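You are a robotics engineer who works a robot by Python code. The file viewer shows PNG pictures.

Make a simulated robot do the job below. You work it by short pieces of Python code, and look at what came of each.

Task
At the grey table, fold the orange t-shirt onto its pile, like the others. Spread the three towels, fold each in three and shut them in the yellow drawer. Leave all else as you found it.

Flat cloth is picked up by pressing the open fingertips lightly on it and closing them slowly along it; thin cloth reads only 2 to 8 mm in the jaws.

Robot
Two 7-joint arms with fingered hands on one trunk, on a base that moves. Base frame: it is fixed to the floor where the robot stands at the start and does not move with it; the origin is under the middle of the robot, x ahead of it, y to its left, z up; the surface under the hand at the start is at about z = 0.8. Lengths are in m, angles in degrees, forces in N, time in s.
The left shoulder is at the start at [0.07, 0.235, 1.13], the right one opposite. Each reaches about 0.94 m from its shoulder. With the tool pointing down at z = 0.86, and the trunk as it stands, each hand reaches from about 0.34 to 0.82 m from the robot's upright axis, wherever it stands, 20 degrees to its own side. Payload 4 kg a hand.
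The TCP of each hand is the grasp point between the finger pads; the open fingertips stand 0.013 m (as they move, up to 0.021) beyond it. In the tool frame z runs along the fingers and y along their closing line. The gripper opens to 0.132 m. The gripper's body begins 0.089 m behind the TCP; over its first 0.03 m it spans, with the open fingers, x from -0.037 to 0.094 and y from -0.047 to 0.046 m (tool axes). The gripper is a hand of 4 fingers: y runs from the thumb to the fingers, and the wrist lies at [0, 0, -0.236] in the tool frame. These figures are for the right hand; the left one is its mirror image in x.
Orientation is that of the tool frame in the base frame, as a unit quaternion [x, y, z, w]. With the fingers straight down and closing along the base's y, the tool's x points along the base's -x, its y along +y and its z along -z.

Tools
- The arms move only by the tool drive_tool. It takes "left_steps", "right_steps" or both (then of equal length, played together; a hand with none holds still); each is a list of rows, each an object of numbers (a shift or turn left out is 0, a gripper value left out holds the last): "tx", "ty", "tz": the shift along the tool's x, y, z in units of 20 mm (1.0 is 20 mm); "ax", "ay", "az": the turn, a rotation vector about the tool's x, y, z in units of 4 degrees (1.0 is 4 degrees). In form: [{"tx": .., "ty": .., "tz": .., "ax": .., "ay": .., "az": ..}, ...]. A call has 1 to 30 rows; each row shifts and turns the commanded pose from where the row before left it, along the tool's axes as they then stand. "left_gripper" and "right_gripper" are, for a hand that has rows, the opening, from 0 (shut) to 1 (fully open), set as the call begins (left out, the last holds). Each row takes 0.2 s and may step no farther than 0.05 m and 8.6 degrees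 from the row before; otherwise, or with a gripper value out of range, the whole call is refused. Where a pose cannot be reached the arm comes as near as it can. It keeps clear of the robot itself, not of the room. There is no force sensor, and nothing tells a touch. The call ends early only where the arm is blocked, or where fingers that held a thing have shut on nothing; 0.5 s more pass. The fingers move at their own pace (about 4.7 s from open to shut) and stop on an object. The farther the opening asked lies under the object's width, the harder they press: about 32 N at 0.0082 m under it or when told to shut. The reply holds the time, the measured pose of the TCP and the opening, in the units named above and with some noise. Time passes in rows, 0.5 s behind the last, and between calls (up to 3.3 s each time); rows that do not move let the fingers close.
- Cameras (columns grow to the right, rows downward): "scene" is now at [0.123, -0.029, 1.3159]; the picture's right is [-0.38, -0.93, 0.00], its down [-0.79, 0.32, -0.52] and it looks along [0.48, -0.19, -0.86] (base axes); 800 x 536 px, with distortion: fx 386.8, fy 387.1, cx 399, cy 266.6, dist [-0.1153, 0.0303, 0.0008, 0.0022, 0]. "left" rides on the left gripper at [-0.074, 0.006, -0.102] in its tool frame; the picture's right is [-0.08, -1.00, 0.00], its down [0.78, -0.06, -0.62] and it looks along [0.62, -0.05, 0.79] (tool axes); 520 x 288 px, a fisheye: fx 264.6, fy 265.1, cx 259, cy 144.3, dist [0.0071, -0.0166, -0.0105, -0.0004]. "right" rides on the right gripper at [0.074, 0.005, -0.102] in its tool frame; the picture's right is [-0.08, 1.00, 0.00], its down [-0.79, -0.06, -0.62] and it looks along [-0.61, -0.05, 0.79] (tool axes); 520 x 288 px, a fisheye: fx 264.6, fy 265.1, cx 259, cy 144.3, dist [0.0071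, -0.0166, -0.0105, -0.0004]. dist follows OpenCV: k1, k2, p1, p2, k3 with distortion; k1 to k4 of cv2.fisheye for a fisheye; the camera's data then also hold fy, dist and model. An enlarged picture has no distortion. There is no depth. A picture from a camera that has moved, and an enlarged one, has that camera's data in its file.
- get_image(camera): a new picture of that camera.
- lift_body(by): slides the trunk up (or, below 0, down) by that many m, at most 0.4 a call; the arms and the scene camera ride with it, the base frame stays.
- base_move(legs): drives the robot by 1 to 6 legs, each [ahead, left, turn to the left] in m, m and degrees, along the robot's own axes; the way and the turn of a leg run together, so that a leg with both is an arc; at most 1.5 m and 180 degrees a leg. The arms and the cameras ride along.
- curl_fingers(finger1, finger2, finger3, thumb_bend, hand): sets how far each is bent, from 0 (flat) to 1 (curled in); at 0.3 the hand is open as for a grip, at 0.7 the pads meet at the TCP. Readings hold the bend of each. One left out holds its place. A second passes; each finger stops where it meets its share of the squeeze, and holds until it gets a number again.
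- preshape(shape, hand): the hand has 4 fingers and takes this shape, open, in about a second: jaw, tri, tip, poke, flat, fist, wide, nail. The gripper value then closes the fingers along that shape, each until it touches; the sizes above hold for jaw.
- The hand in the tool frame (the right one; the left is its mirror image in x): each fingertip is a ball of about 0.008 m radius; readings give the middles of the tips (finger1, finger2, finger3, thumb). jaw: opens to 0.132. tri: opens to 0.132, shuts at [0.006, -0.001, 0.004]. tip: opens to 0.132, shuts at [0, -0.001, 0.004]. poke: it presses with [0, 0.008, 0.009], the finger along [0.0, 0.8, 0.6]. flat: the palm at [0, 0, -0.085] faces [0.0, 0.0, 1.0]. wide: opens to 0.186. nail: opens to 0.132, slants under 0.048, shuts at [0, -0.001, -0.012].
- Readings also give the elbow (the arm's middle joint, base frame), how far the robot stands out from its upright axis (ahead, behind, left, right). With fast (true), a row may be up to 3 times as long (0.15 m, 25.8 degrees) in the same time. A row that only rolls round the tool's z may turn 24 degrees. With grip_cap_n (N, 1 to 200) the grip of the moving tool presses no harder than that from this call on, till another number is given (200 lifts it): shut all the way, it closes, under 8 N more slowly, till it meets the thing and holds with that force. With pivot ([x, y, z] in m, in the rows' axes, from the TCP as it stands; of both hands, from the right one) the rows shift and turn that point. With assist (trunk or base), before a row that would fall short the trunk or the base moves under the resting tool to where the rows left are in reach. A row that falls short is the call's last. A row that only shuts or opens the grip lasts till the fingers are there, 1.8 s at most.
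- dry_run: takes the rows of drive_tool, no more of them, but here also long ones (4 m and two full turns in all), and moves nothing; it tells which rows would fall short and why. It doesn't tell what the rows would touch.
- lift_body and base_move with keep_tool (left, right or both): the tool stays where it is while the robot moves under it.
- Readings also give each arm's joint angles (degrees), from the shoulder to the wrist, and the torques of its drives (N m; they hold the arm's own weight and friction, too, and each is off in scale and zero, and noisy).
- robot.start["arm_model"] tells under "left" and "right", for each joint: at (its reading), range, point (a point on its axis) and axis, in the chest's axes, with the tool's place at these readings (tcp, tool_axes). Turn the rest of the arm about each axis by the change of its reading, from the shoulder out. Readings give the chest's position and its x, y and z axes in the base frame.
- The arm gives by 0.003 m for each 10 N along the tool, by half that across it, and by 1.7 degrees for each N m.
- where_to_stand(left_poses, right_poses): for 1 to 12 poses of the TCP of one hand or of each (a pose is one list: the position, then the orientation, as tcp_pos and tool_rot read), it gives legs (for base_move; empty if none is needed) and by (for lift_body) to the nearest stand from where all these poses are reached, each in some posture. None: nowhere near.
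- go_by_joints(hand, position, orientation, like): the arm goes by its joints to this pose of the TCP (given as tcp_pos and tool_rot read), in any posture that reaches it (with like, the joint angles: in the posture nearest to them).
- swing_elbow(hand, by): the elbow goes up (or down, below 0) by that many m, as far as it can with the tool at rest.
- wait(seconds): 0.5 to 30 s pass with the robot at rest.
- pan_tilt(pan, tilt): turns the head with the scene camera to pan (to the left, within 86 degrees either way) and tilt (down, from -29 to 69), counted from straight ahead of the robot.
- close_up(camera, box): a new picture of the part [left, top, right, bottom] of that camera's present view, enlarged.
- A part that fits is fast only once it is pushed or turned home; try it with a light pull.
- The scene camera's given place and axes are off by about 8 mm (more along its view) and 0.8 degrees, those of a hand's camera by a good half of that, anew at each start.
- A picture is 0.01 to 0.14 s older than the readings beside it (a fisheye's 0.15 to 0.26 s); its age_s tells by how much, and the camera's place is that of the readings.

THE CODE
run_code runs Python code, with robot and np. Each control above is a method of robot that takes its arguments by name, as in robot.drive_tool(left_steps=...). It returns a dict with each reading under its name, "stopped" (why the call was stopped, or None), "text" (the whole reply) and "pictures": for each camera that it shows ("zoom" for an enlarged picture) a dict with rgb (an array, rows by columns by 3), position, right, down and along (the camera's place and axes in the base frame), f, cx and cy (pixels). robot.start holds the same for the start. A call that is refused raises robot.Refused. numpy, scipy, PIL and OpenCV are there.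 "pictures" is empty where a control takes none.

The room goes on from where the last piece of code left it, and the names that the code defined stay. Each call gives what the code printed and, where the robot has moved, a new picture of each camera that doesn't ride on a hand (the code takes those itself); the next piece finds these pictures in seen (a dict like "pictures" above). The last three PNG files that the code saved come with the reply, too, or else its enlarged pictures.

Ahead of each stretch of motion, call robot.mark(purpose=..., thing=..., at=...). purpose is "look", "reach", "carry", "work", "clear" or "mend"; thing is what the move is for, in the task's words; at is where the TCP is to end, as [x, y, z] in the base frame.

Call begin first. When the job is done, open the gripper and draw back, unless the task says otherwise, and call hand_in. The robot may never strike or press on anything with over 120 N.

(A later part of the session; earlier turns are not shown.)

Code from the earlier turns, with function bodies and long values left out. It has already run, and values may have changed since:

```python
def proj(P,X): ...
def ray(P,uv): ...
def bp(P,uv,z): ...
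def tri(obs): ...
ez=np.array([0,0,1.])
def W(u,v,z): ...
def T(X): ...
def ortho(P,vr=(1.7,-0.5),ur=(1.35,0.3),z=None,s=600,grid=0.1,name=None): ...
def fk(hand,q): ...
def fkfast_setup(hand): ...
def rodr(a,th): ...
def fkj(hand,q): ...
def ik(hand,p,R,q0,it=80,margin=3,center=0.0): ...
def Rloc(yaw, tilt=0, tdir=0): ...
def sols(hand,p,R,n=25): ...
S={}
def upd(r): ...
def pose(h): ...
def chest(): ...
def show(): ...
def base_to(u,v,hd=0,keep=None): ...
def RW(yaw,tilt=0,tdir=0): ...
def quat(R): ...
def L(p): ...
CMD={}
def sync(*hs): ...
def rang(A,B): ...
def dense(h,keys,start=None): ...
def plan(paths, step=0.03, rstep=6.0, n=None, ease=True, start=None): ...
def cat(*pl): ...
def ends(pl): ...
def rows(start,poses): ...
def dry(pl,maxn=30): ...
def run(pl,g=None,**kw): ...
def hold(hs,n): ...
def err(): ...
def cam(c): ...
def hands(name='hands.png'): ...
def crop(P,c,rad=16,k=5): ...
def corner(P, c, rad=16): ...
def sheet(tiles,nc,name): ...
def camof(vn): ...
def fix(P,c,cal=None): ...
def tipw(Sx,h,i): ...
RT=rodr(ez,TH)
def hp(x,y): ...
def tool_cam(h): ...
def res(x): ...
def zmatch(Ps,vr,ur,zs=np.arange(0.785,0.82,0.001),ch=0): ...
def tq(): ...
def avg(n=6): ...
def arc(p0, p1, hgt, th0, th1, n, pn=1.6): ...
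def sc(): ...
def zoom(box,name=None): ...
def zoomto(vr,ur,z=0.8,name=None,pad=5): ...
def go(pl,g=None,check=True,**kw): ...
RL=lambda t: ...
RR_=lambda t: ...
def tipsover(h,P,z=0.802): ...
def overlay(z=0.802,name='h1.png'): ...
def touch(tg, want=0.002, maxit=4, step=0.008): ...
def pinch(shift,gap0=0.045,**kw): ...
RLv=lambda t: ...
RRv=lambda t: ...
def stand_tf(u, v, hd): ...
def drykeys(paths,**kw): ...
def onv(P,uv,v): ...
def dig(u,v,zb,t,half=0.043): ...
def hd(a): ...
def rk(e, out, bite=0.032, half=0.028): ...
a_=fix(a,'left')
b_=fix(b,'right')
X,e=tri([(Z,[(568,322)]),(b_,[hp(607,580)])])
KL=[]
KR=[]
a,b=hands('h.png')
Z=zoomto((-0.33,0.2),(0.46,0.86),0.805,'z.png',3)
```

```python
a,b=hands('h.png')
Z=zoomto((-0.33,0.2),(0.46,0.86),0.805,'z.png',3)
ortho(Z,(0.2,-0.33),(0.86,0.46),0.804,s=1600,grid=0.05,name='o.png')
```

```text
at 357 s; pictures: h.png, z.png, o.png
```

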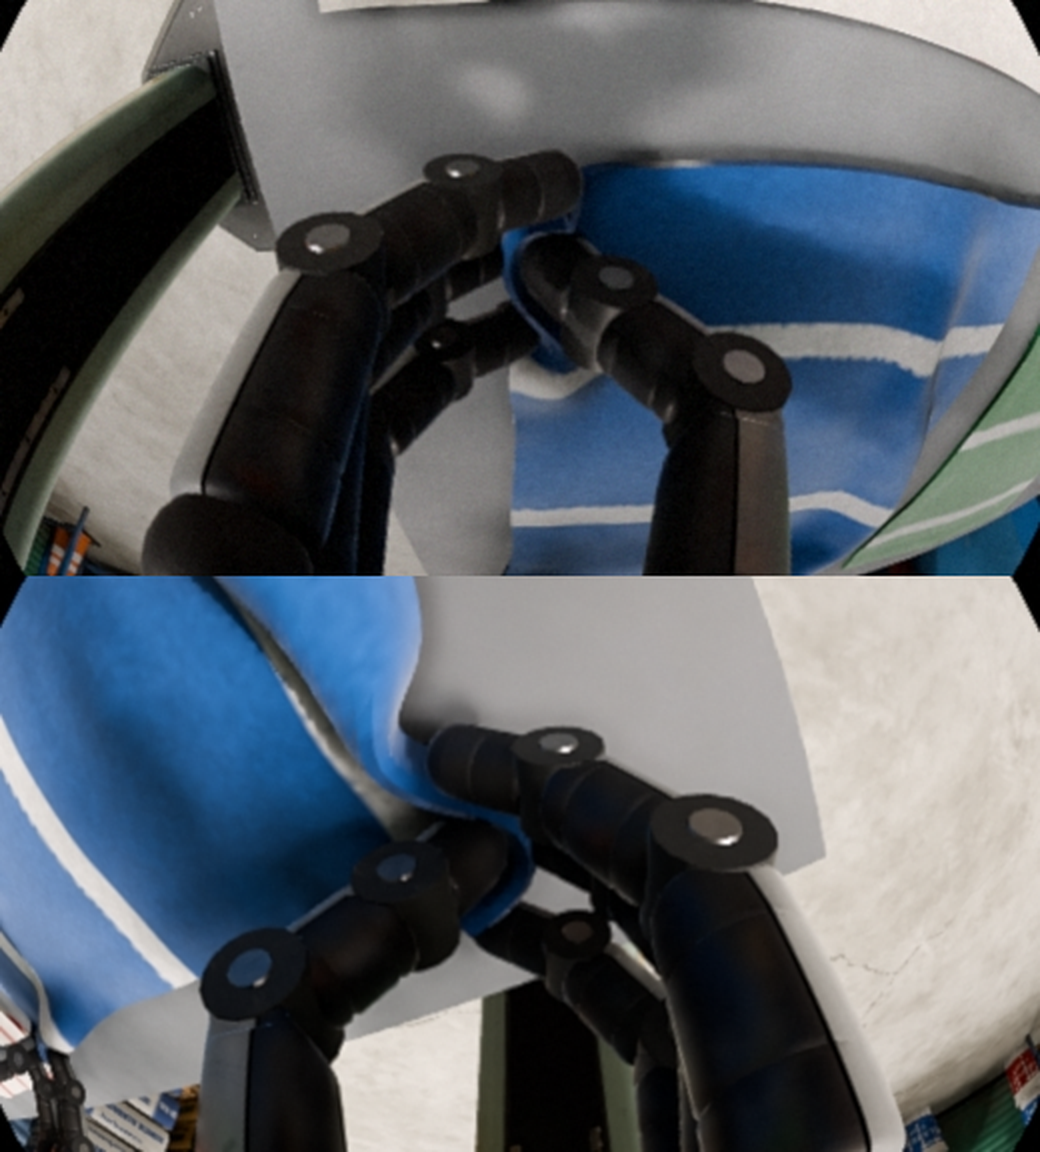

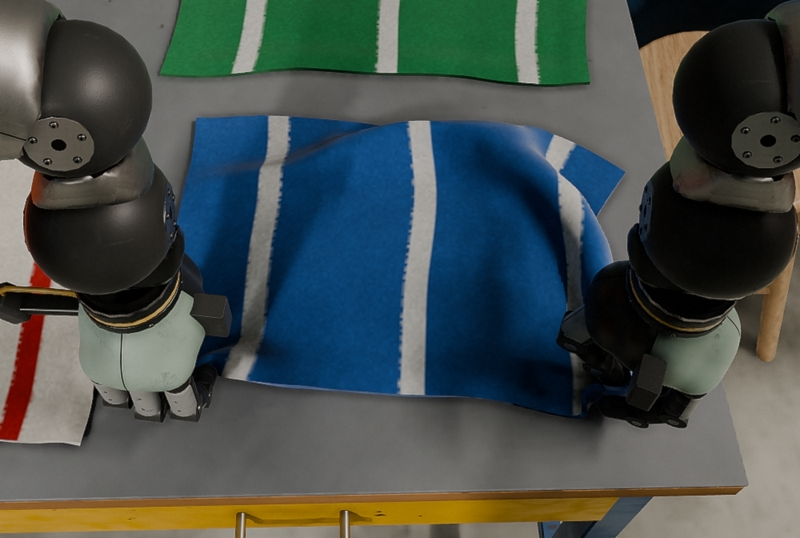

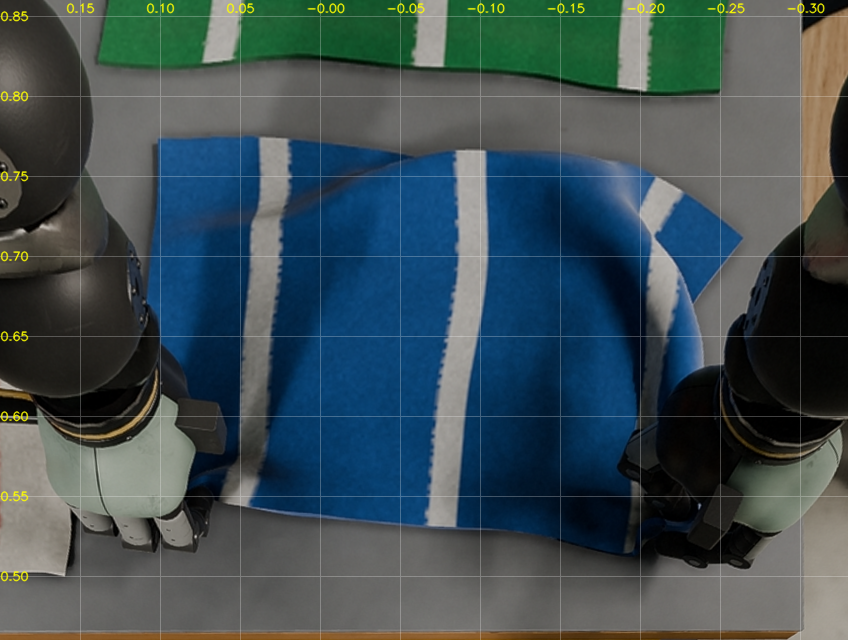

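```python
l=T(CMD['left'][0]); r_=T(CMD['right'][0])
robot.mark(purpose='clear',thing='blue towel',at=list(W(0.56,-0.27,0.91)))
p1=plan({'left':[W(*(l+hd(172)*0.012+[0,0,-0.002]))],'right':[W(*(r_+hd(245)*0.012+[0,0,-0.002]))]},n=7,ease=False)
l1=T(p1['left'][-1][0]); r1=T(p1['right'][-1][0])
p2=plan({'left':[W(*(l1+hd(172)*0.022+[0,0,0.006])),W(*(l1+hd(165)*0.03+[0,0,0.04])),W(0.52,0.16,0.93)],
         'right':[W(*(r1+hd(245)*0.022+[0,0,0.006])),W(*(r1+hd(255)*0.03+[0,0,0.04])),(W(0.57,-0.30,0.92),RW(270))]},step=0.022,start=ends(p1),ease=False)
go(cat(p1,p2),g={'left':0.036,'right':0.036})
show()
Z=zoomto((-0.33,0.2),(0.46,0.86),0.805,'z.png',3)
ortho(Z,(0.2,-0.33),(0.86,0.46),0.804,s=1600,grid=0.05,name='o.png')
a,b=hands('h.png')
```

```text
t 360.5 base uv [ 0.1786 -0.0361] hd 0.0 chest z 1.3155 out [0.5, 0.29, 0.53, 0.58]
  left [0.5188 0.1595 0.9312] y [-0.99  0.14  0.  ] z [-0.  0. -1.] gap 0.0366 q [103.2, 43.1, -122.8, 136.7, -66.5, -9.8, -9.2] elb [0.51 0.42 1.36]
  right [ 0.57   -0.3002  0.9198] y [ 0. -1.  0.] z [ 0. -0. -1.] gap 0.0357 q [103.0, 53.6, -123.9, 126.6, -66.6, -7.5, -111.2] elb [ 0.47 -0.54  1.35]
at 360 s; pictures: scene, z.png, o.png, h.png
```

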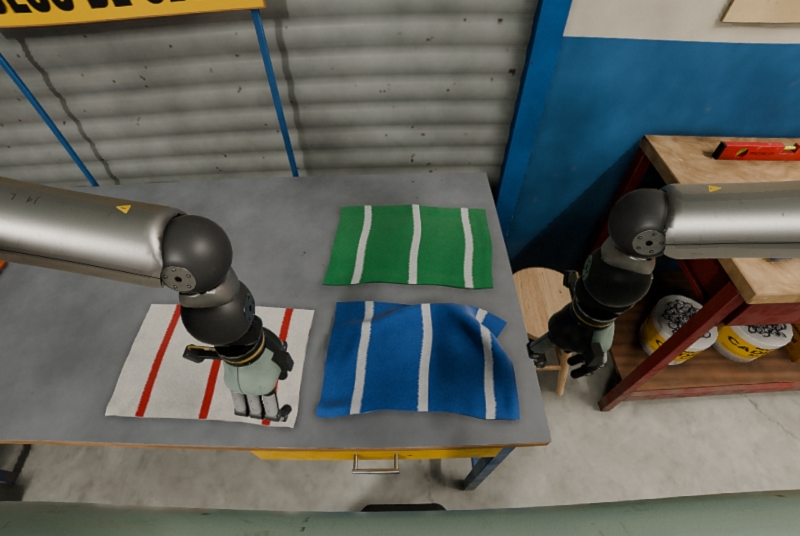

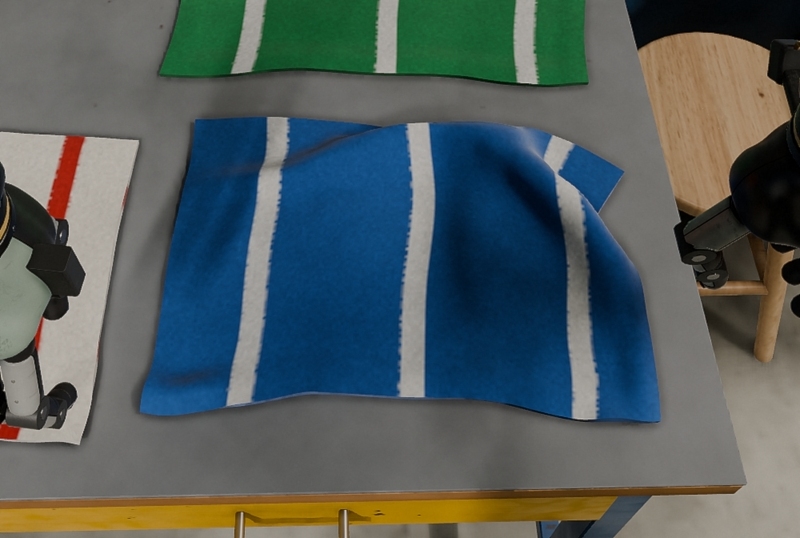

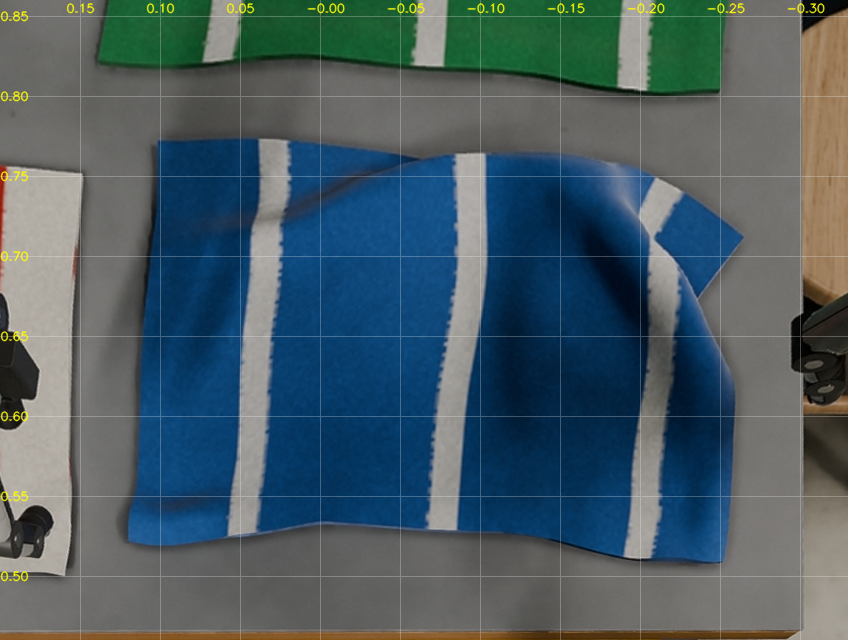

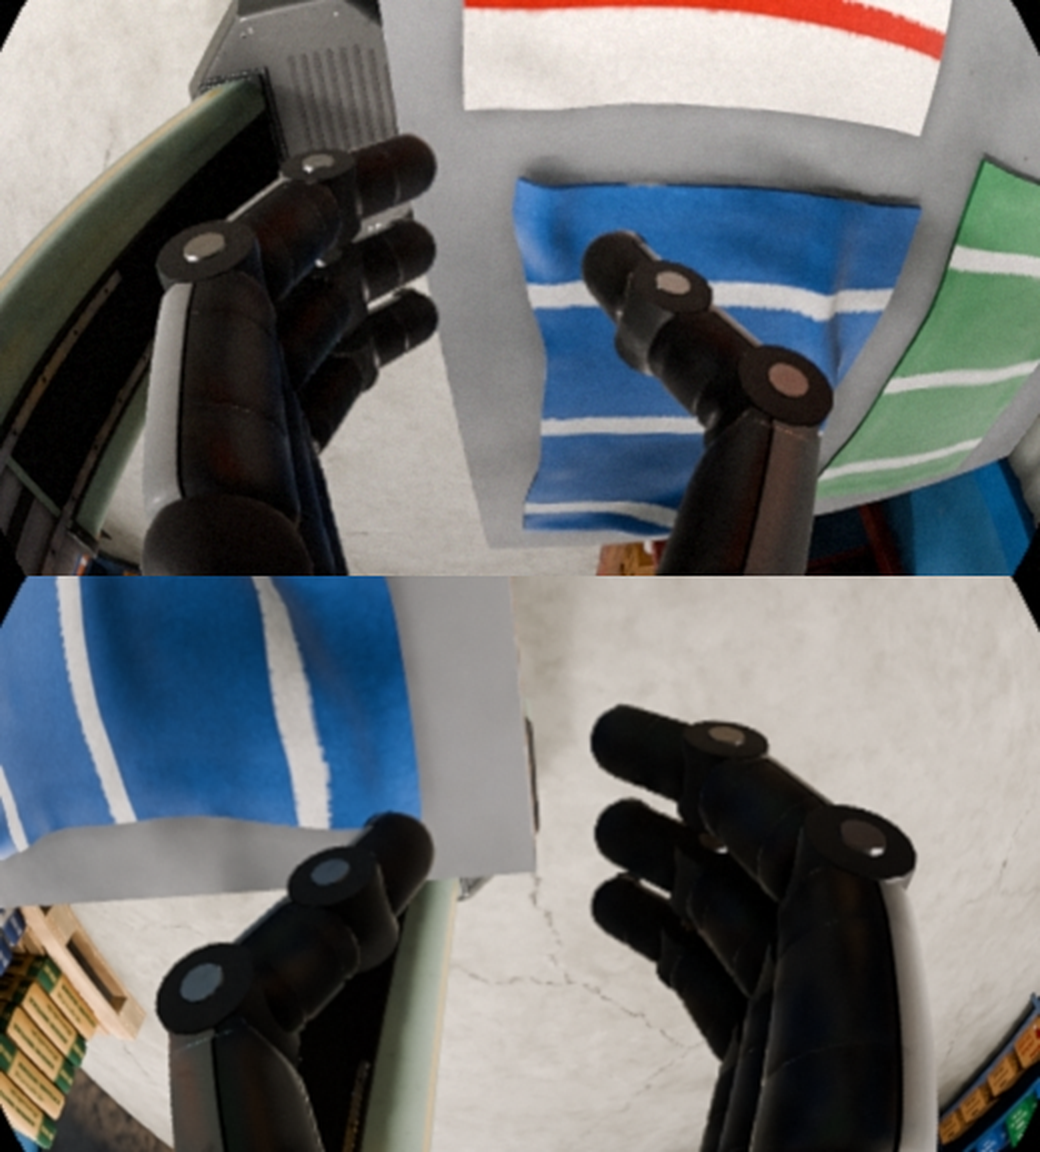

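```python
def at_digit(h,k,p,R): return W(*p)-R@np.array(S[h+'_fingertips'][k])
R=RW(290,12,290)
robot.mark(purpose='work',thing='blue towel',at=list(at_digit('right',3,(0.754,-0.26,0.812),R)))
go(plan({'right':[(at_digit('right',3,(0.70,-0.25,0.875),RW(285,9,285)),RW(285,9,285)),(at_digit('right',3,(0.71,-0.241,0.835),R),R)]},step=0.03))
a,b=overlay(0.805,'h.png'); show()
```

```text
t 363.3 base uv [ 0.1786 -0.0361] hd 0.0 chest z 1.3165 out [0.64, 0.29, 0.53, 0.45]
  left [0.5188 0.1594 0.9308] y [-0.99  0.14  0.  ] z [-0.  0. -1.] gap 0.0366 q [103.1, 42.9, -122.8, 136.7, -66.5, -10.1, -9.0] elb [0.51 0.41 1.36]
  right [ 0.7195 -0.2669  0.8448] y [ 0.33 -0.92  0.21] z [ 0.07 -0.2  -0.98] gap 0.0357 q [91.7, 26.3, -124.1, 90.0, -64.9, -7.2, -136.0] elb [ 0.57 -0.4   1.31]
at 363 s; pictures: scene, h.png
```

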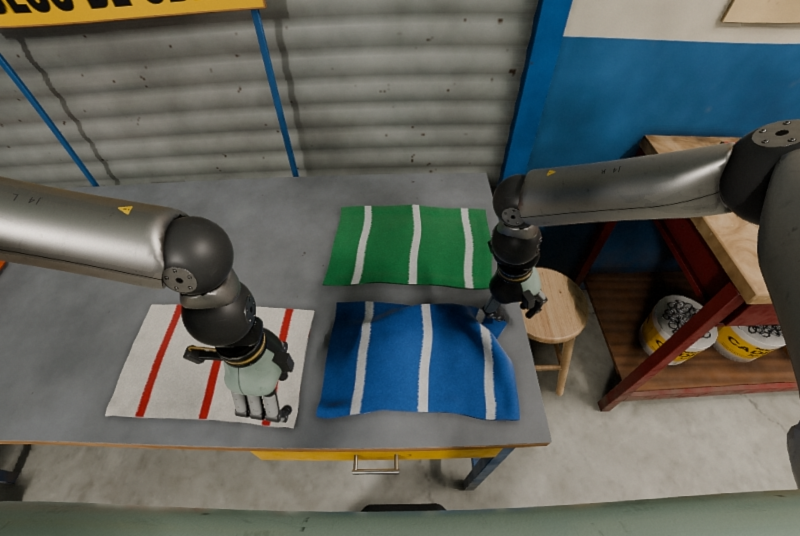

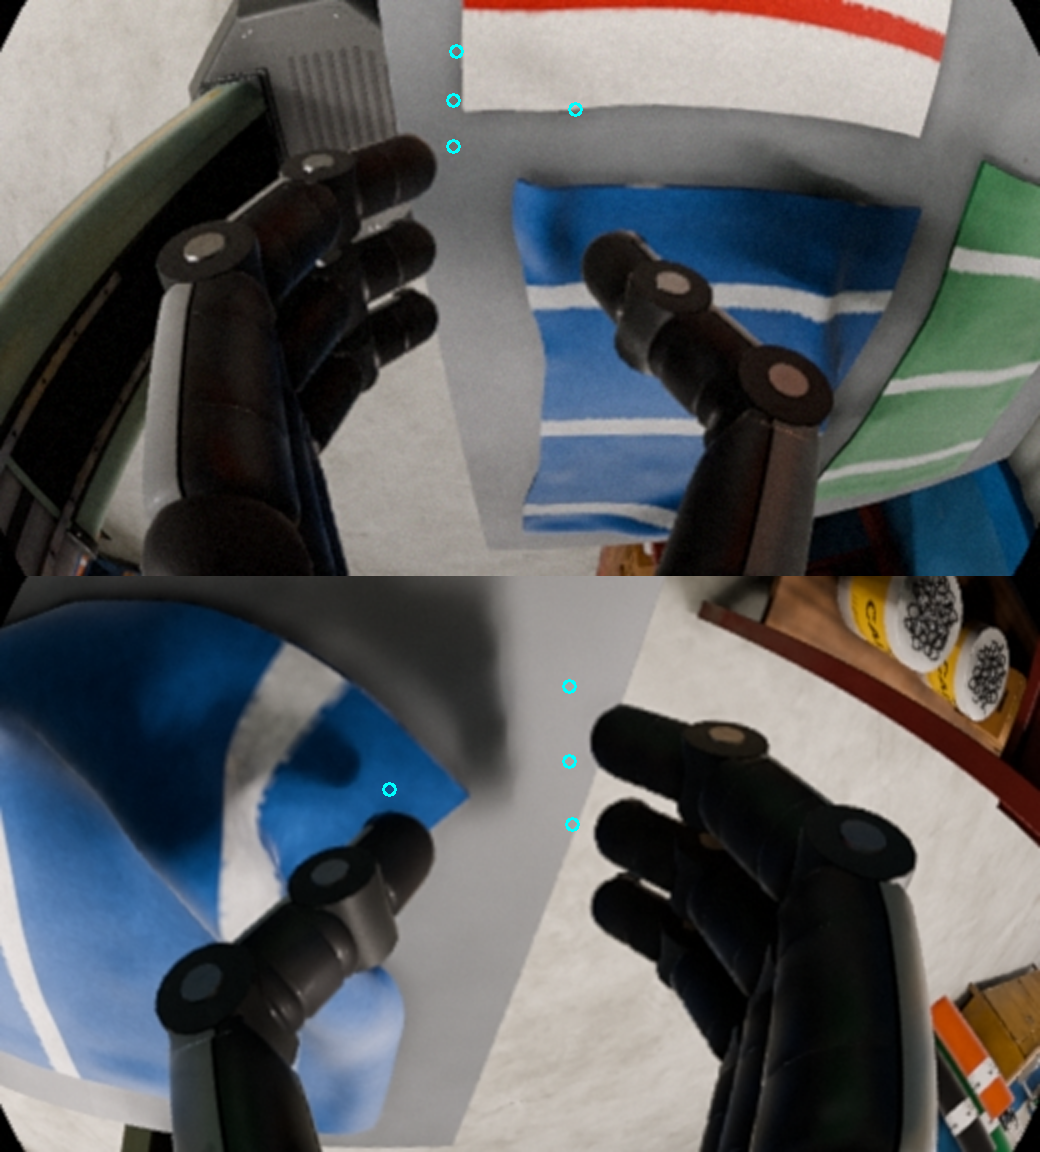

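```python
touch({'right':tuple(T(at_digit('right',3,(0.71,-0.239,0.812),R)))},want=0.0015)
p=T(CMD['right'][0])
go(plan({'right':[W(*(p+[0.044,-0.021,0]))]},step=0.008,ease=False),check=False)
err()
Z=zoomto((-0.33,0.2),(0.46,0.86),0.805,'z.png',3)
a,b=hands('h.png')
```

```text
give {'right': (np.float64(1.9), np.float64(0.8237))}
  err left [-1.5 -0.3  0.8] 0.2 gap 0.0366 tips [[-0.0233, 0.0261, 0.0056], [-0.0001, 0.0262, 0.0052], [0.023, 0.0258, 0.0049], [-0.0001, -0.0295, 0.0022]]
  err right [-0.5  0.5  2.6] 0.6 gap 0.0357 tips [[0.0226, 0.0264, 0.0059], [-0.0007, 0.0256, 0.0051], [-0.0232, 0.0257, 0.0064], [-0.0001, -0.029, 0.0037]]
at 367 s; pictures: scene, z.png, h.png
```

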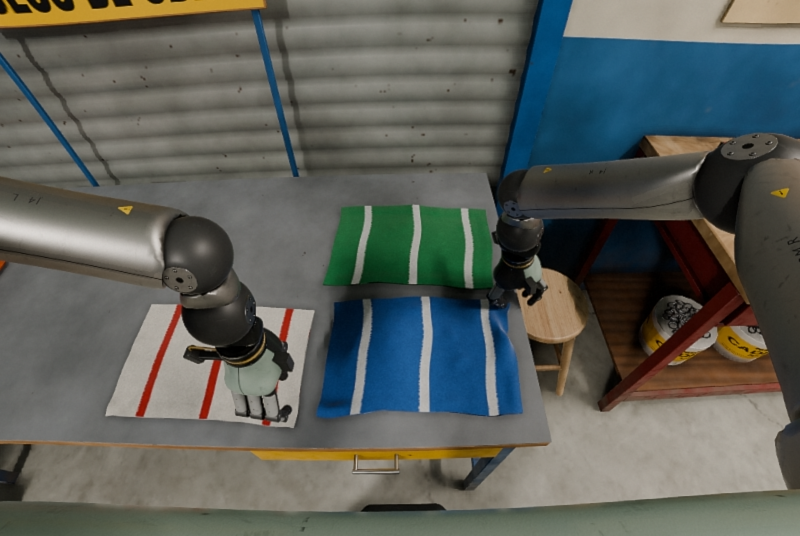

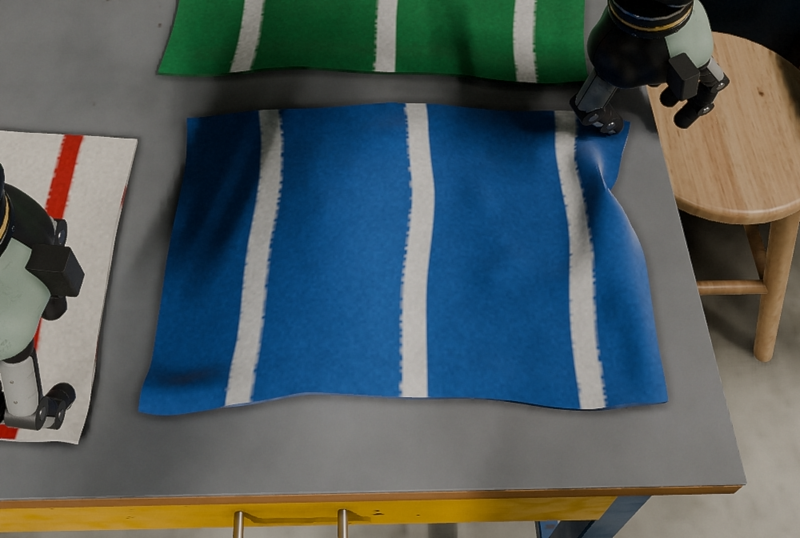

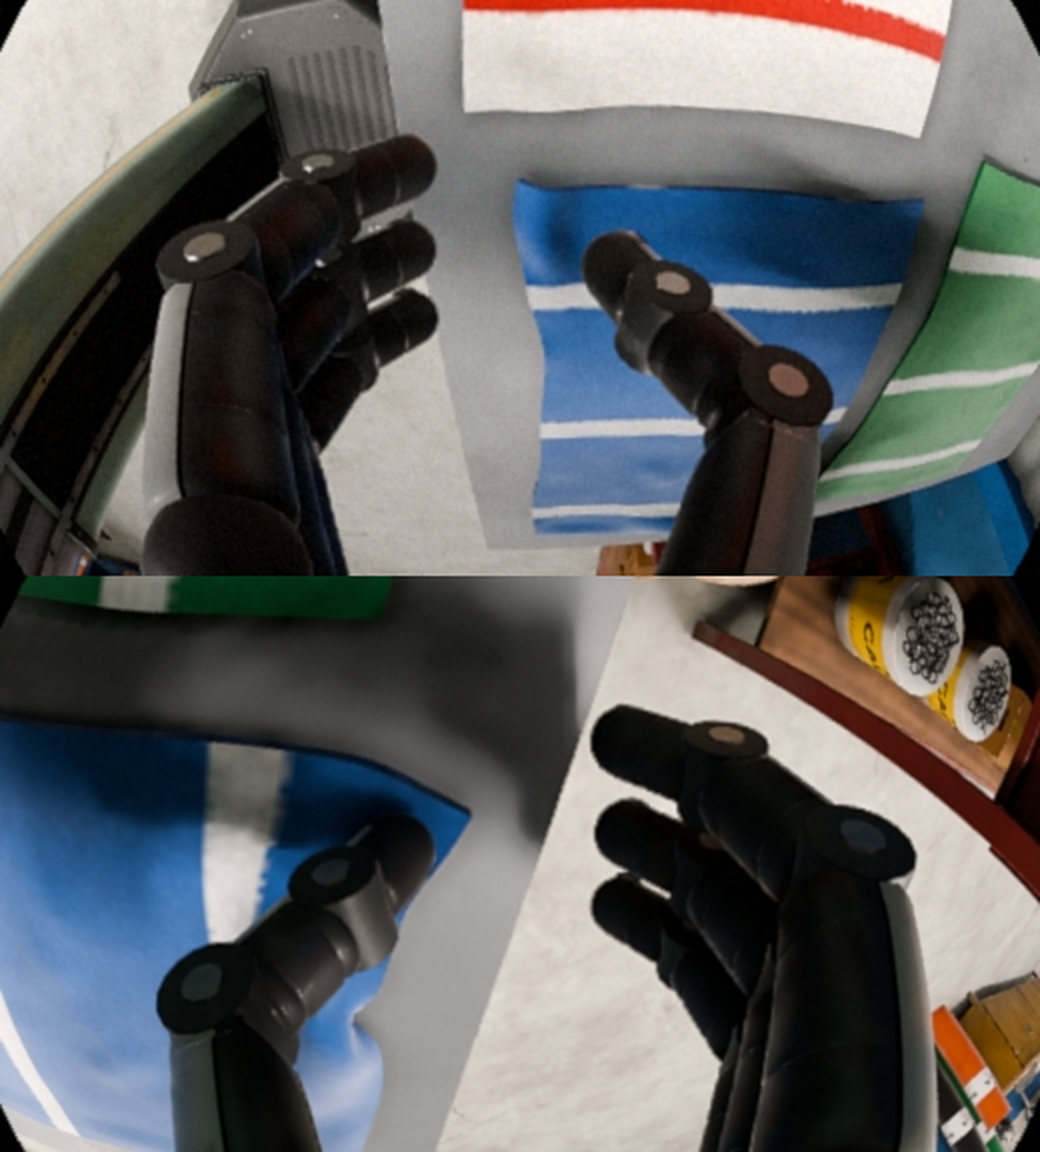

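```python
p=T(CMD['right'][0])
robot.mark(purpose='clear',thing='blue towel',at=list(W(p[0]-0.005,p[1]-0.005,0.90)))
go(plan({'right':[(W(p[0],p[1],p[2]+0.02),R),(W(p[0]-0.005,p[1]-0.005,0.90),RW(272,2,272))]},step=0.025,ease=False),check=False)
Z=zoomto((-0.33,0.2),(0.46,1.12),0.805,'z.png',3)
ortho(Z,(0.2,-0.33),(1.12,0.46),0.804,s=1400,grid=0.05,name='o.png')
a,b=hands('h.png')
```

```text
at 368 s; pictures: scene, z.png, o.png, h.png
```

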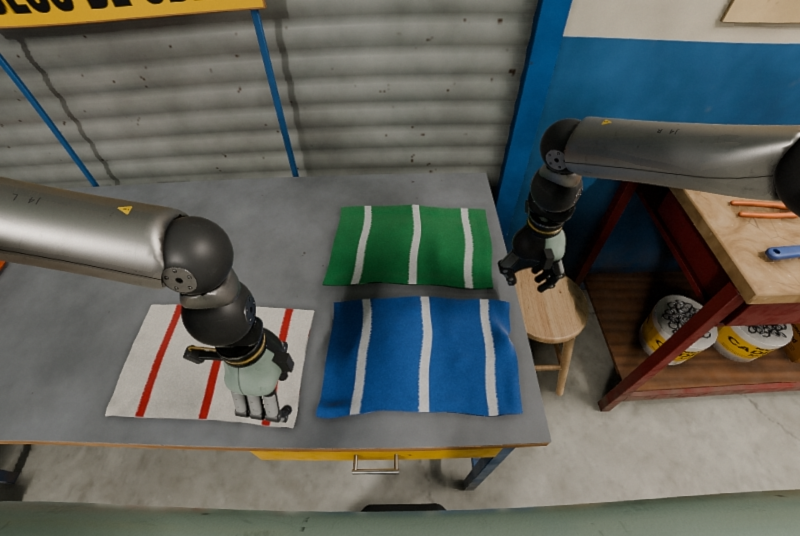

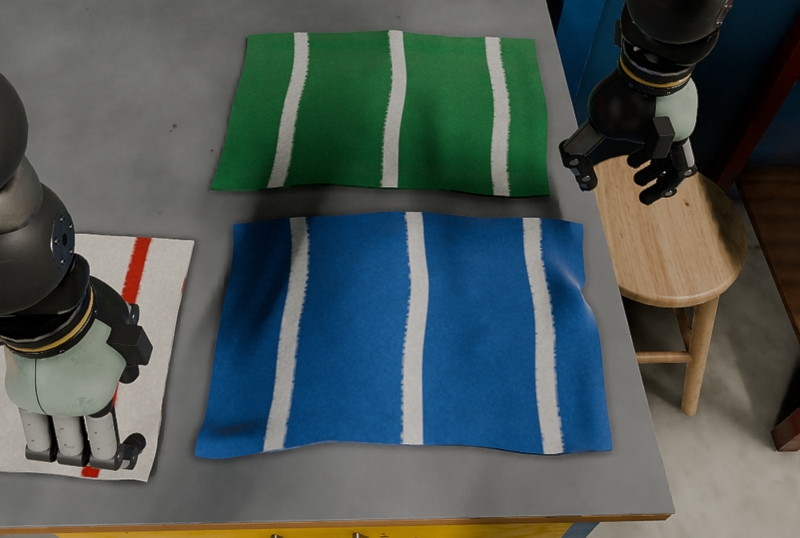

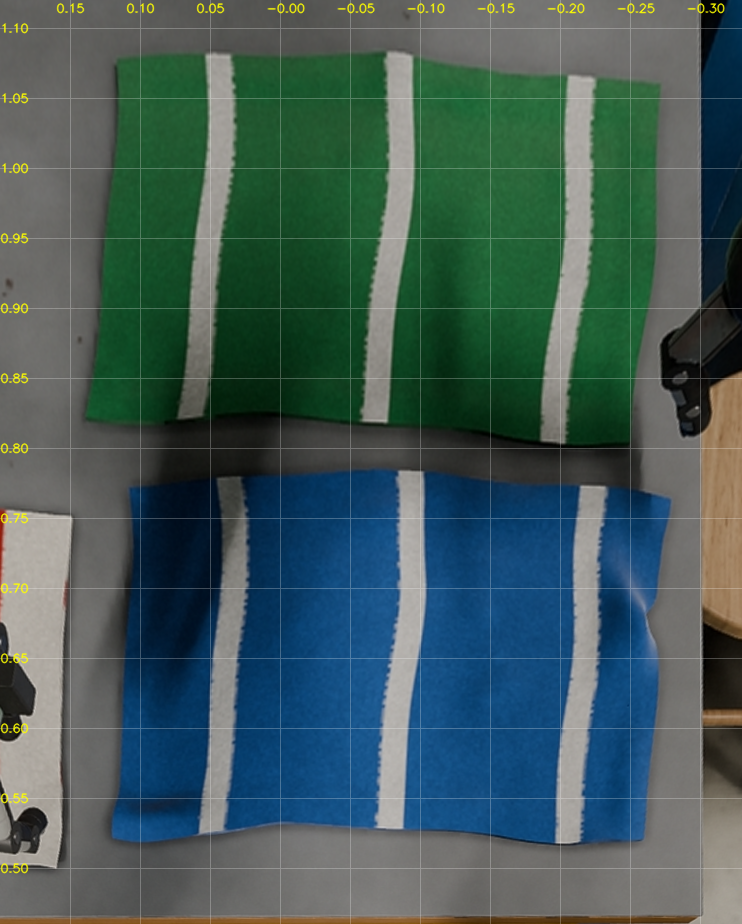

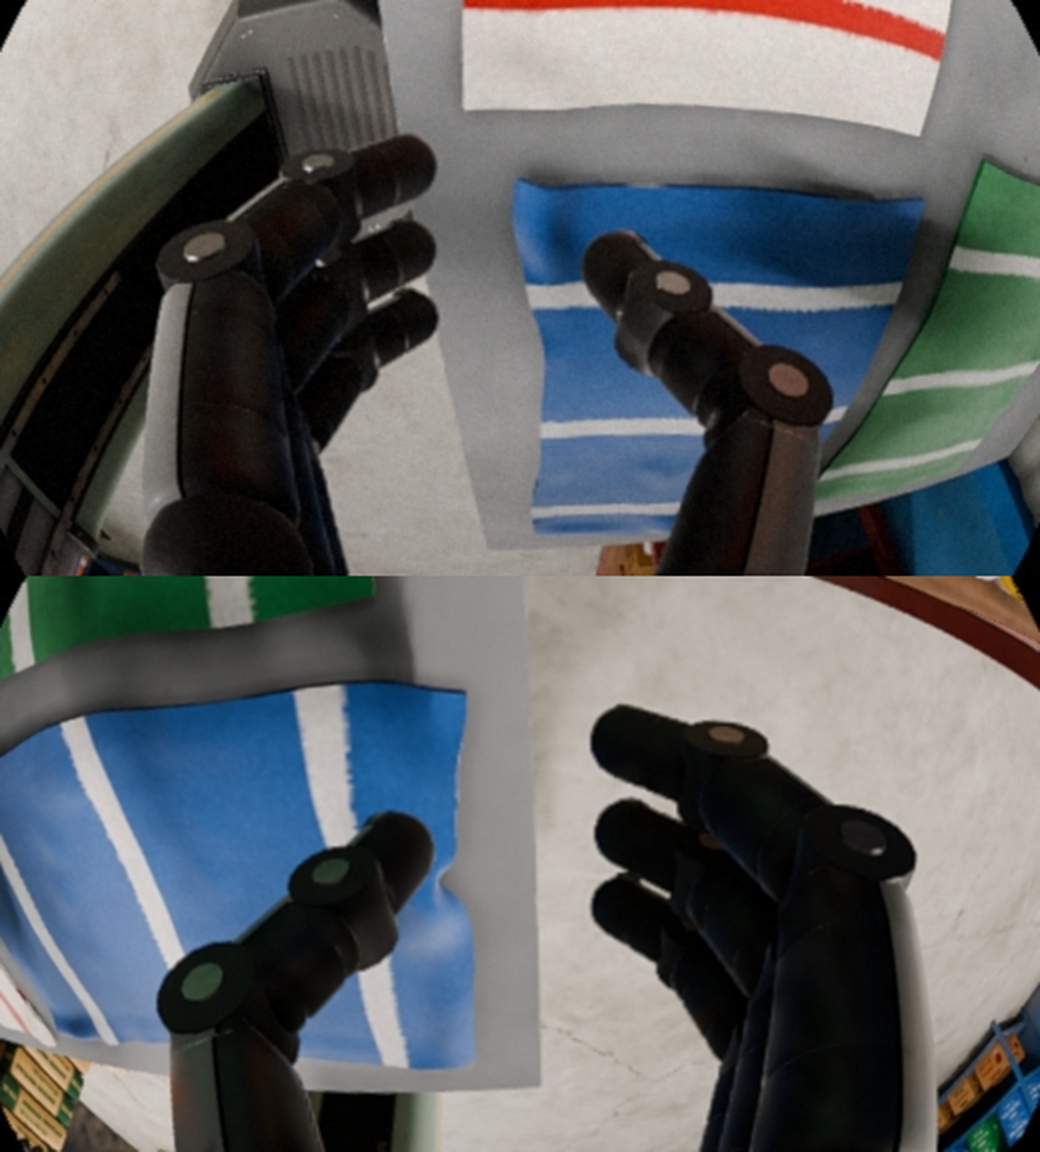

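```python
def relpose(a,l,z,yaw,cz,tilt=0,tdir=0):
    # world pose (at the present stand) equal to robot-relative (a,l,z) at chest height cz
    x,y,h=S['robot x, y, heading']; Ra=rodr(ez,np.radians(h))
    return np.array([x,y,0])+Ra@np.array([a,l,z+S['chest position'][2]-cz]), Ra@RT.T@RW(yaw,tilt,tdir)
def okrel(h,a,l,z,yaw,cz):
    t=drykeys({h:[relpose(a,l,z,yaw,cz)]},step=0.04,rstep=8,ease=False); return 'every row is in reach' in t,t
for cz in [1.32,1.22]:
    print('chest',cz)
    for a in [0.32,0.36,0.40,0.44]:
        print(' left',a,[l for l in [-0.08,-0.12,-0.16,-0.20,-0.24] if okrel('left',a,l,0.815,270,cz)[0]])
    for a in [0.52,0.56,0.60,0.64]:
        print(' right',a,[l for l in [0.04,0.08,0.12,0.16,0.20] if okrel('right',a,l,0.815,270,cz)[0]])
```

```text
chest 1.32
 left 0.32 [-0.08, -0.12, -0.16]
 left 0.36 [-0.08, -0.12, -0.16]
 left 0.4 [-0.08, -0.12, -0.16]
 left 0.44 [-0.08, -0.12, -0.16]
 right 0.52 [0.04, 0.08, 0.12]
 right 0.56 [0.04, 0.08]
 right 0.6 [0.04]
 right 0.64 []
chest 1.22
 left 0.32 [-0.08, -0.12, -0.16, -0.2]
 left 0.36 [-0.08, -0.12, -0.16, -0.2]
 left 0.4 [-0.08, -0.12, -0.16, -0.2]
 left 0.44 [-0.08, -0.12, -0.16, -0.2]
 right 0.52 [0.04, 0.08, 0.12, 0.16]
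 right 0.56 [0.04, 0.08, 0.12]
 right 0.6 [0.04, 0.08]
 right 0.64 [0.04]
at 368 s; pictures: scene
```

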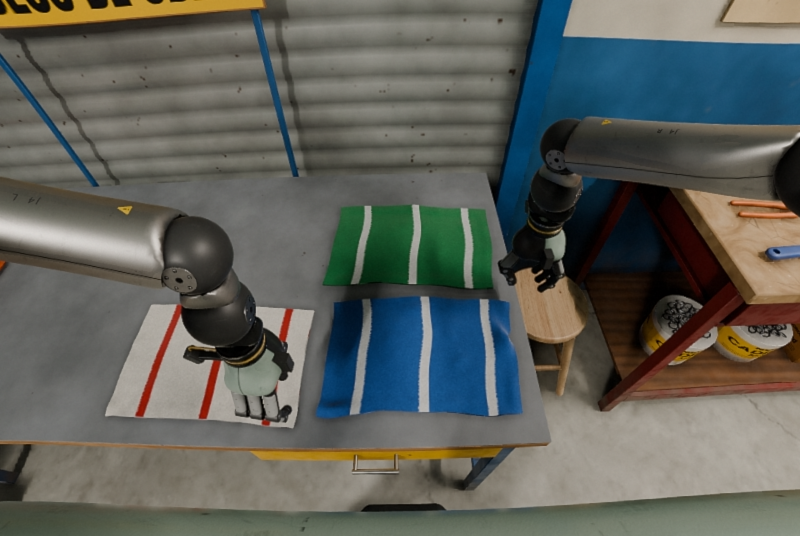

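```python
robot.mark(purpose='reach',thing='blue towel',at=list(W(0.551,-0.251,0.815)))
r=upd(robot.lift_body(by=-0.10,keep_tool='both')); print(r['stopped'])
r=base_to(0.19,-0.085,0); print(r['stopped']); sync('left','right'); show()
tl=rk((0.551,-0.261),267,0.036,0.027); tr=rk((0.736,-0.274),266,0.036,0.027)
RLf=RW(267,2,87); RRf=RW(266,2,86)
pl=plan({'left':[(W(0.54,-0.06,0.915),RW(225)),(W(tl[0],tl[1]+0.015,0.875),RW(262,2,87)),(W(*tl,0.838),RLf)],
         'right':[(W(0.755,-0.31,0.895),RW(268,2,272)),(W(tr[0]+0.003,tr[1]-0.008,0.87),RW(266)),(W(*tr,0.842),RRf)]},step=0.035,rstep=7.5)
go(pl,g={'left':0.036,'right':0.036},grip_cap_n=20)
show()
a,b=overlay(0.803,'h.png')
```

```text
None
None
t 371.7 base uv [ 0.1835 -0.0911] hd -0.2 chest z 1.2182 out [0.68, 0.29, 0.54, 0.5]
  left [0.5299 0.1088 0.9307] y [-0.99  0.14  0.  ] z [-0.  0. -1.] gap 0.0366 q [117.3, 46.1, -114.9, 143.4, -72.6, 7.2, -3.5] elb [0.49 0.38 1.33]
  right [ 0.7693 -0.3421  0.8996] y [ 0.03 -1.    0.04] z [ 0.   -0.04 -1.  ] gap 0.035 q [104.7, 35.6, -114.6, 87.8, -75.9, 10.8, -131.0] elb [ 0.55 -0.5   1.28]
t 376.0 base uv [ 0.1833 -0.091 ] hd -0.2 chest z 1.2175 out [0.65, 0.29, 0.31, 0.47]
  left [ 0.5511 -0.2516  0.8377] y [-0.05 -1.   -0.03] z [ 0.    0.03 -1.  ] gap 0.0366 q [98.5, -19.6, -109.8, 88.0, -69.5, 9.0, 104.9] elb [0.57 0.   1.25]
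  right [ 0.7366 -0.2634  0.8418] y [-0.07 -1.   -0.04] z [ 0.01  0.03 -1.  ] gap 0.035 q [100.2, 31.2, -116.9, 94.6, -65.9, 7.4, -113.2] elb [ 0.56 -0.48  1.26]
at 376 s; pictures: scene, h.png
```

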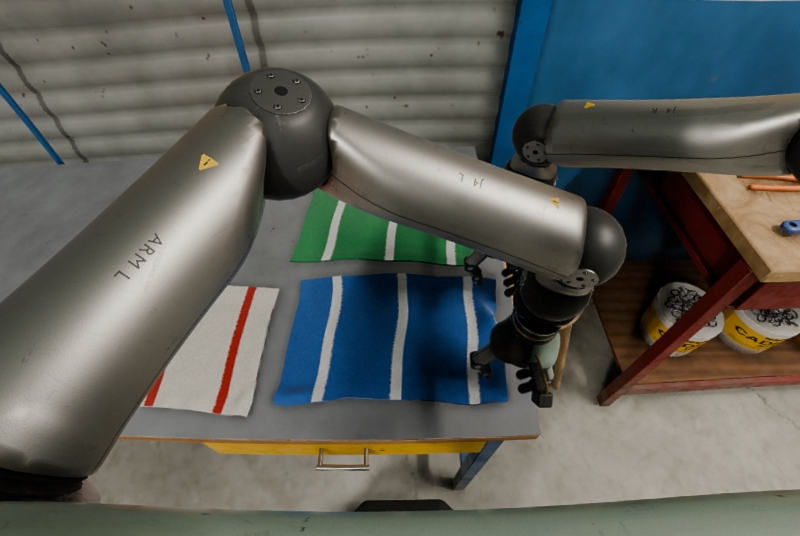

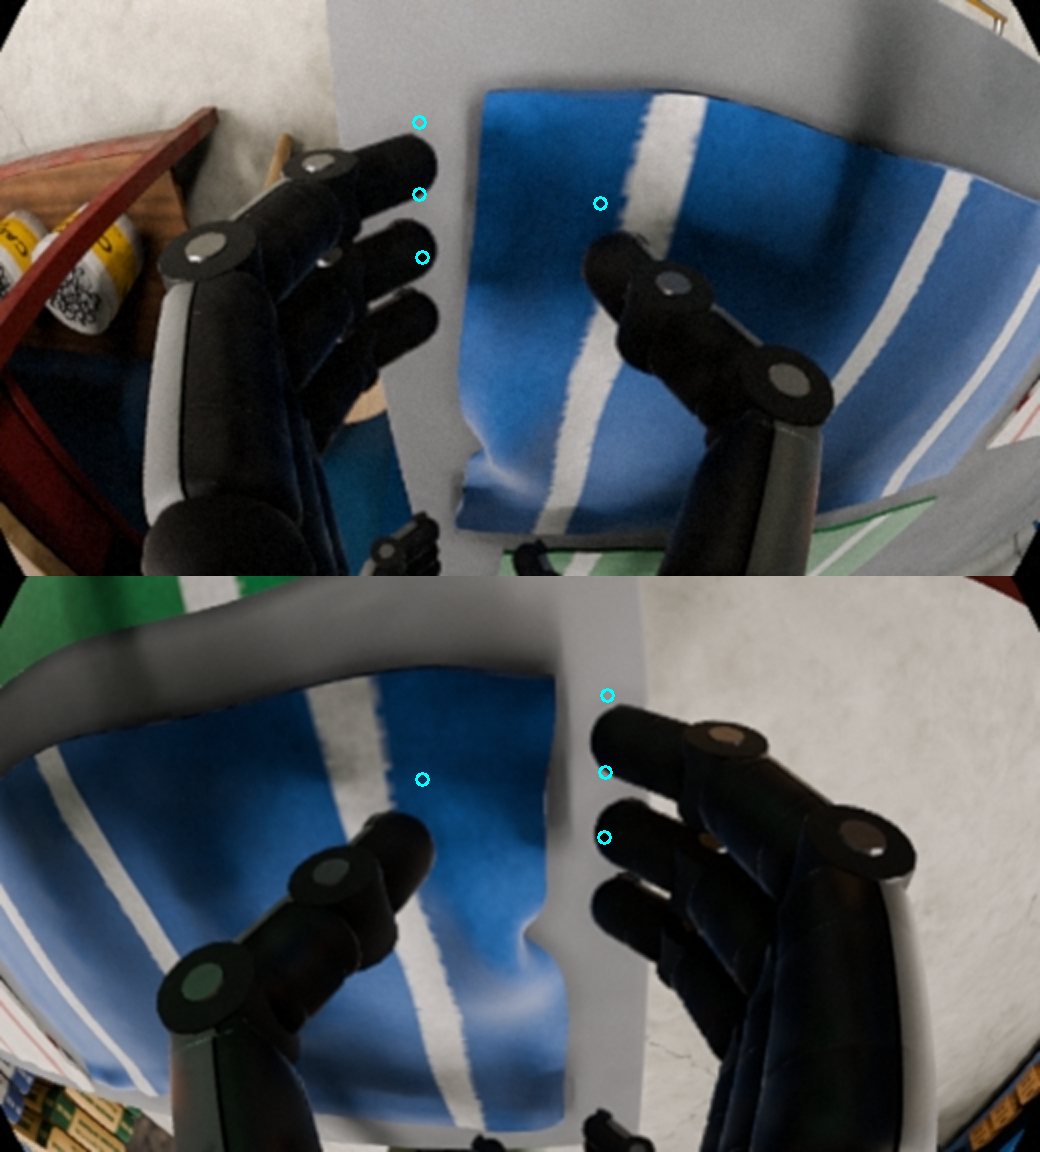

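```python
touch({'left':(tl[0],tl[1]+0.001,0.811),'right':(tr[0],tr[1]+0.001,0.8145)},want=0.002)
pinch({'left':tuple(hd(87)*0.010+[0,0,-0.0004]),'right':tuple(hd(86)*0.010+[0,0,-0.0004])},gap0=0.033)
err()
a,b=hands('h.png')
```

```text
give {'left': (np.float64(1.4), np.float64(0.8124)), 'right': (np.float64(3.4), np.float64(0.8179))}
  give {'left': (np.float64(2.6), np.float64(0.8125)), 'right': (np.float64(3.3), np.float64(0.8178))}
  err left [0.1 0.2 2. ] 0.1 gap 0.0062 tips [[-0.0228, 0.0032, 0.0049], [-0.0003, 0.0026, 0.0046], [0.0238, 0.0015, 0.0047], [0.0, -0.0214, 0.0029]]
  err right [-0.   1.9  4.1] 0.6 gap 0.0012 tips [[0.0235, 0.0015, 0.0054], [-0.0006, 0.0047, 0.0063], [-0.0225, 0.0009, 0.0048], [0.0003, -0.0162, 0.0033]]
at 380 s; pictures: scene, h.png
```

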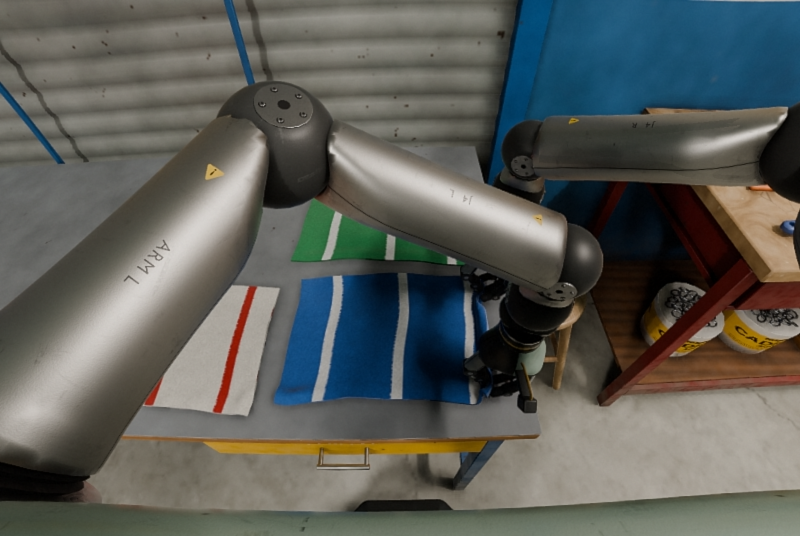

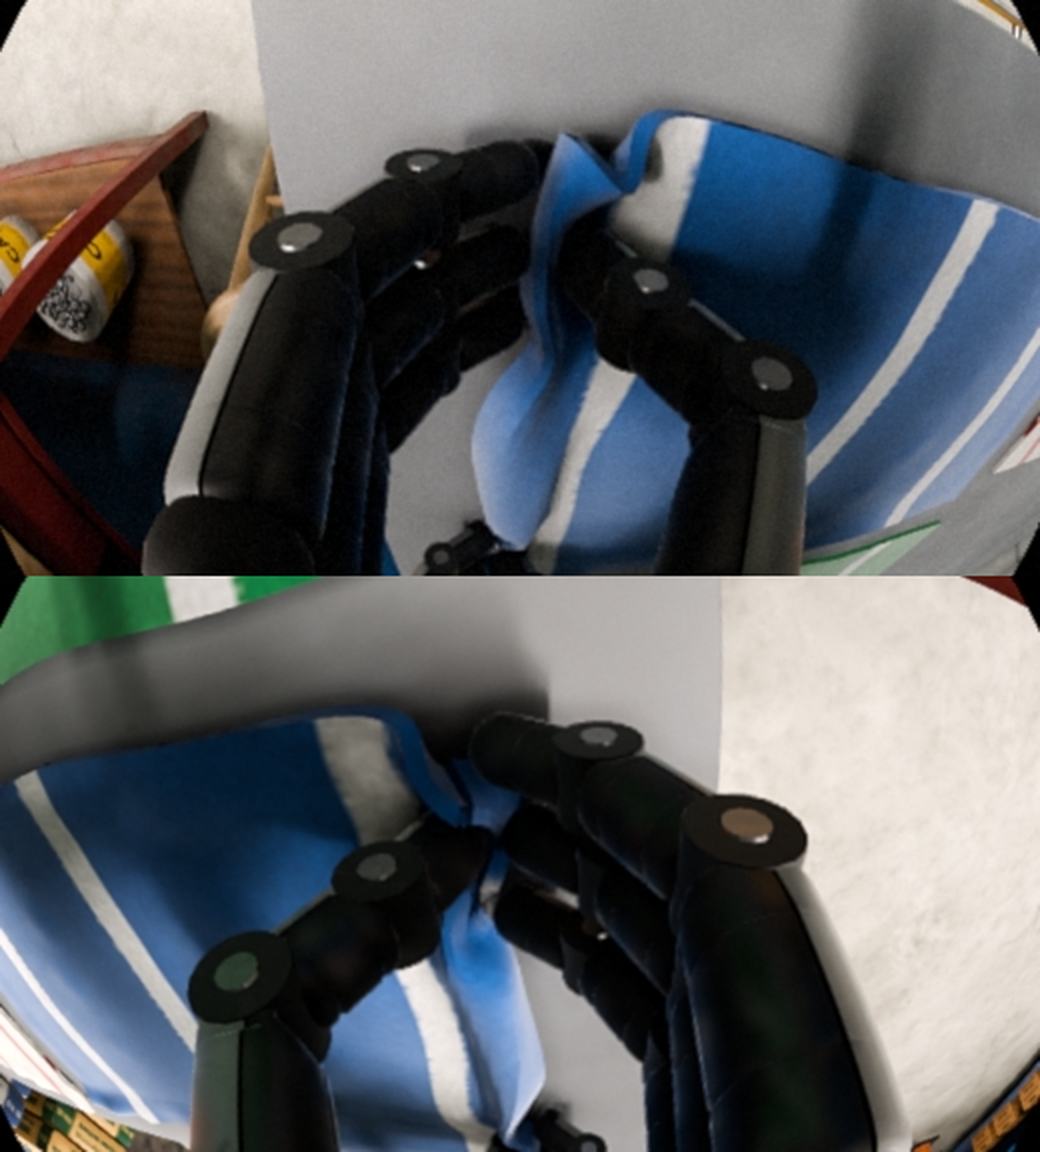

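```python
l0=T(CMD['left'][0]); r0=T(CMD['right'][0]); print(l0,r0)
le=np.array([0.551,-0.052,0.830]); re=np.array([0.742,-0.065,0.834])
robot.mark(purpose='work',thing='blue towel',at=list(W(*le)))
KL=arc(l0,le,0.088,0,180,10); KR=arc(r0,re,0.088,0,180,10)
go(plan({'left':KL,'right':KR},step=0.02))
show(); err()
a,b=hands('h.png')
Z=zoomto((-0.25,0.15),(0.48,0.82),0.805,'z.png',3)
```

```text
[ 0.552  -0.241   0.8095] [ 0.7373 -0.254   0.8141]
t 384.8 base uv [ 0.1833 -0.091 ] hd -0.2 chest z 1.2187 out [0.66, 0.29, 0.35, 0.3]
  left [ 0.5513 -0.0504  0.8297] y [-0.05 -1.   -0.03] z [-0.    0.03 -1.  ] gap 0.0037 q [101.1, 10.8, -116.4, 120.6, -65.4, -2.0, 104.0] elb [0.6  0.19 1.27]
  right [ 0.7418 -0.0635  0.8334] y [-0.07 -1.   -0.03] z [ 0.    0.03 -1.  ] gap 0.0 q [96.3, 2.1, -114.2, 75.9, -66.1, 12.0, -101.0] elb [ 0.6  -0.31  1.25]
  err left [ 0.3  1.6 -0.3] 0.2 gap 0.0037 tips [[-0.0236, -0.0042, 0.0012], [0.0002, 0.0039, 0.0046], [0.023, -0.0076, 0.0019], [0.0, -0.015, 0.0022]]
  err right [-0.2  1.5 -0.6] 0.1 gap 0.0 tips [[0.0233, -0.0104, -0.0005], [-0.0006, 0.0074, 0.007], [-0.0234, -0.0111, -0.0001], [-0.0001, -0.0034, 0.0001]]
at 385 s; pictures: scene, h.png, z.png
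```

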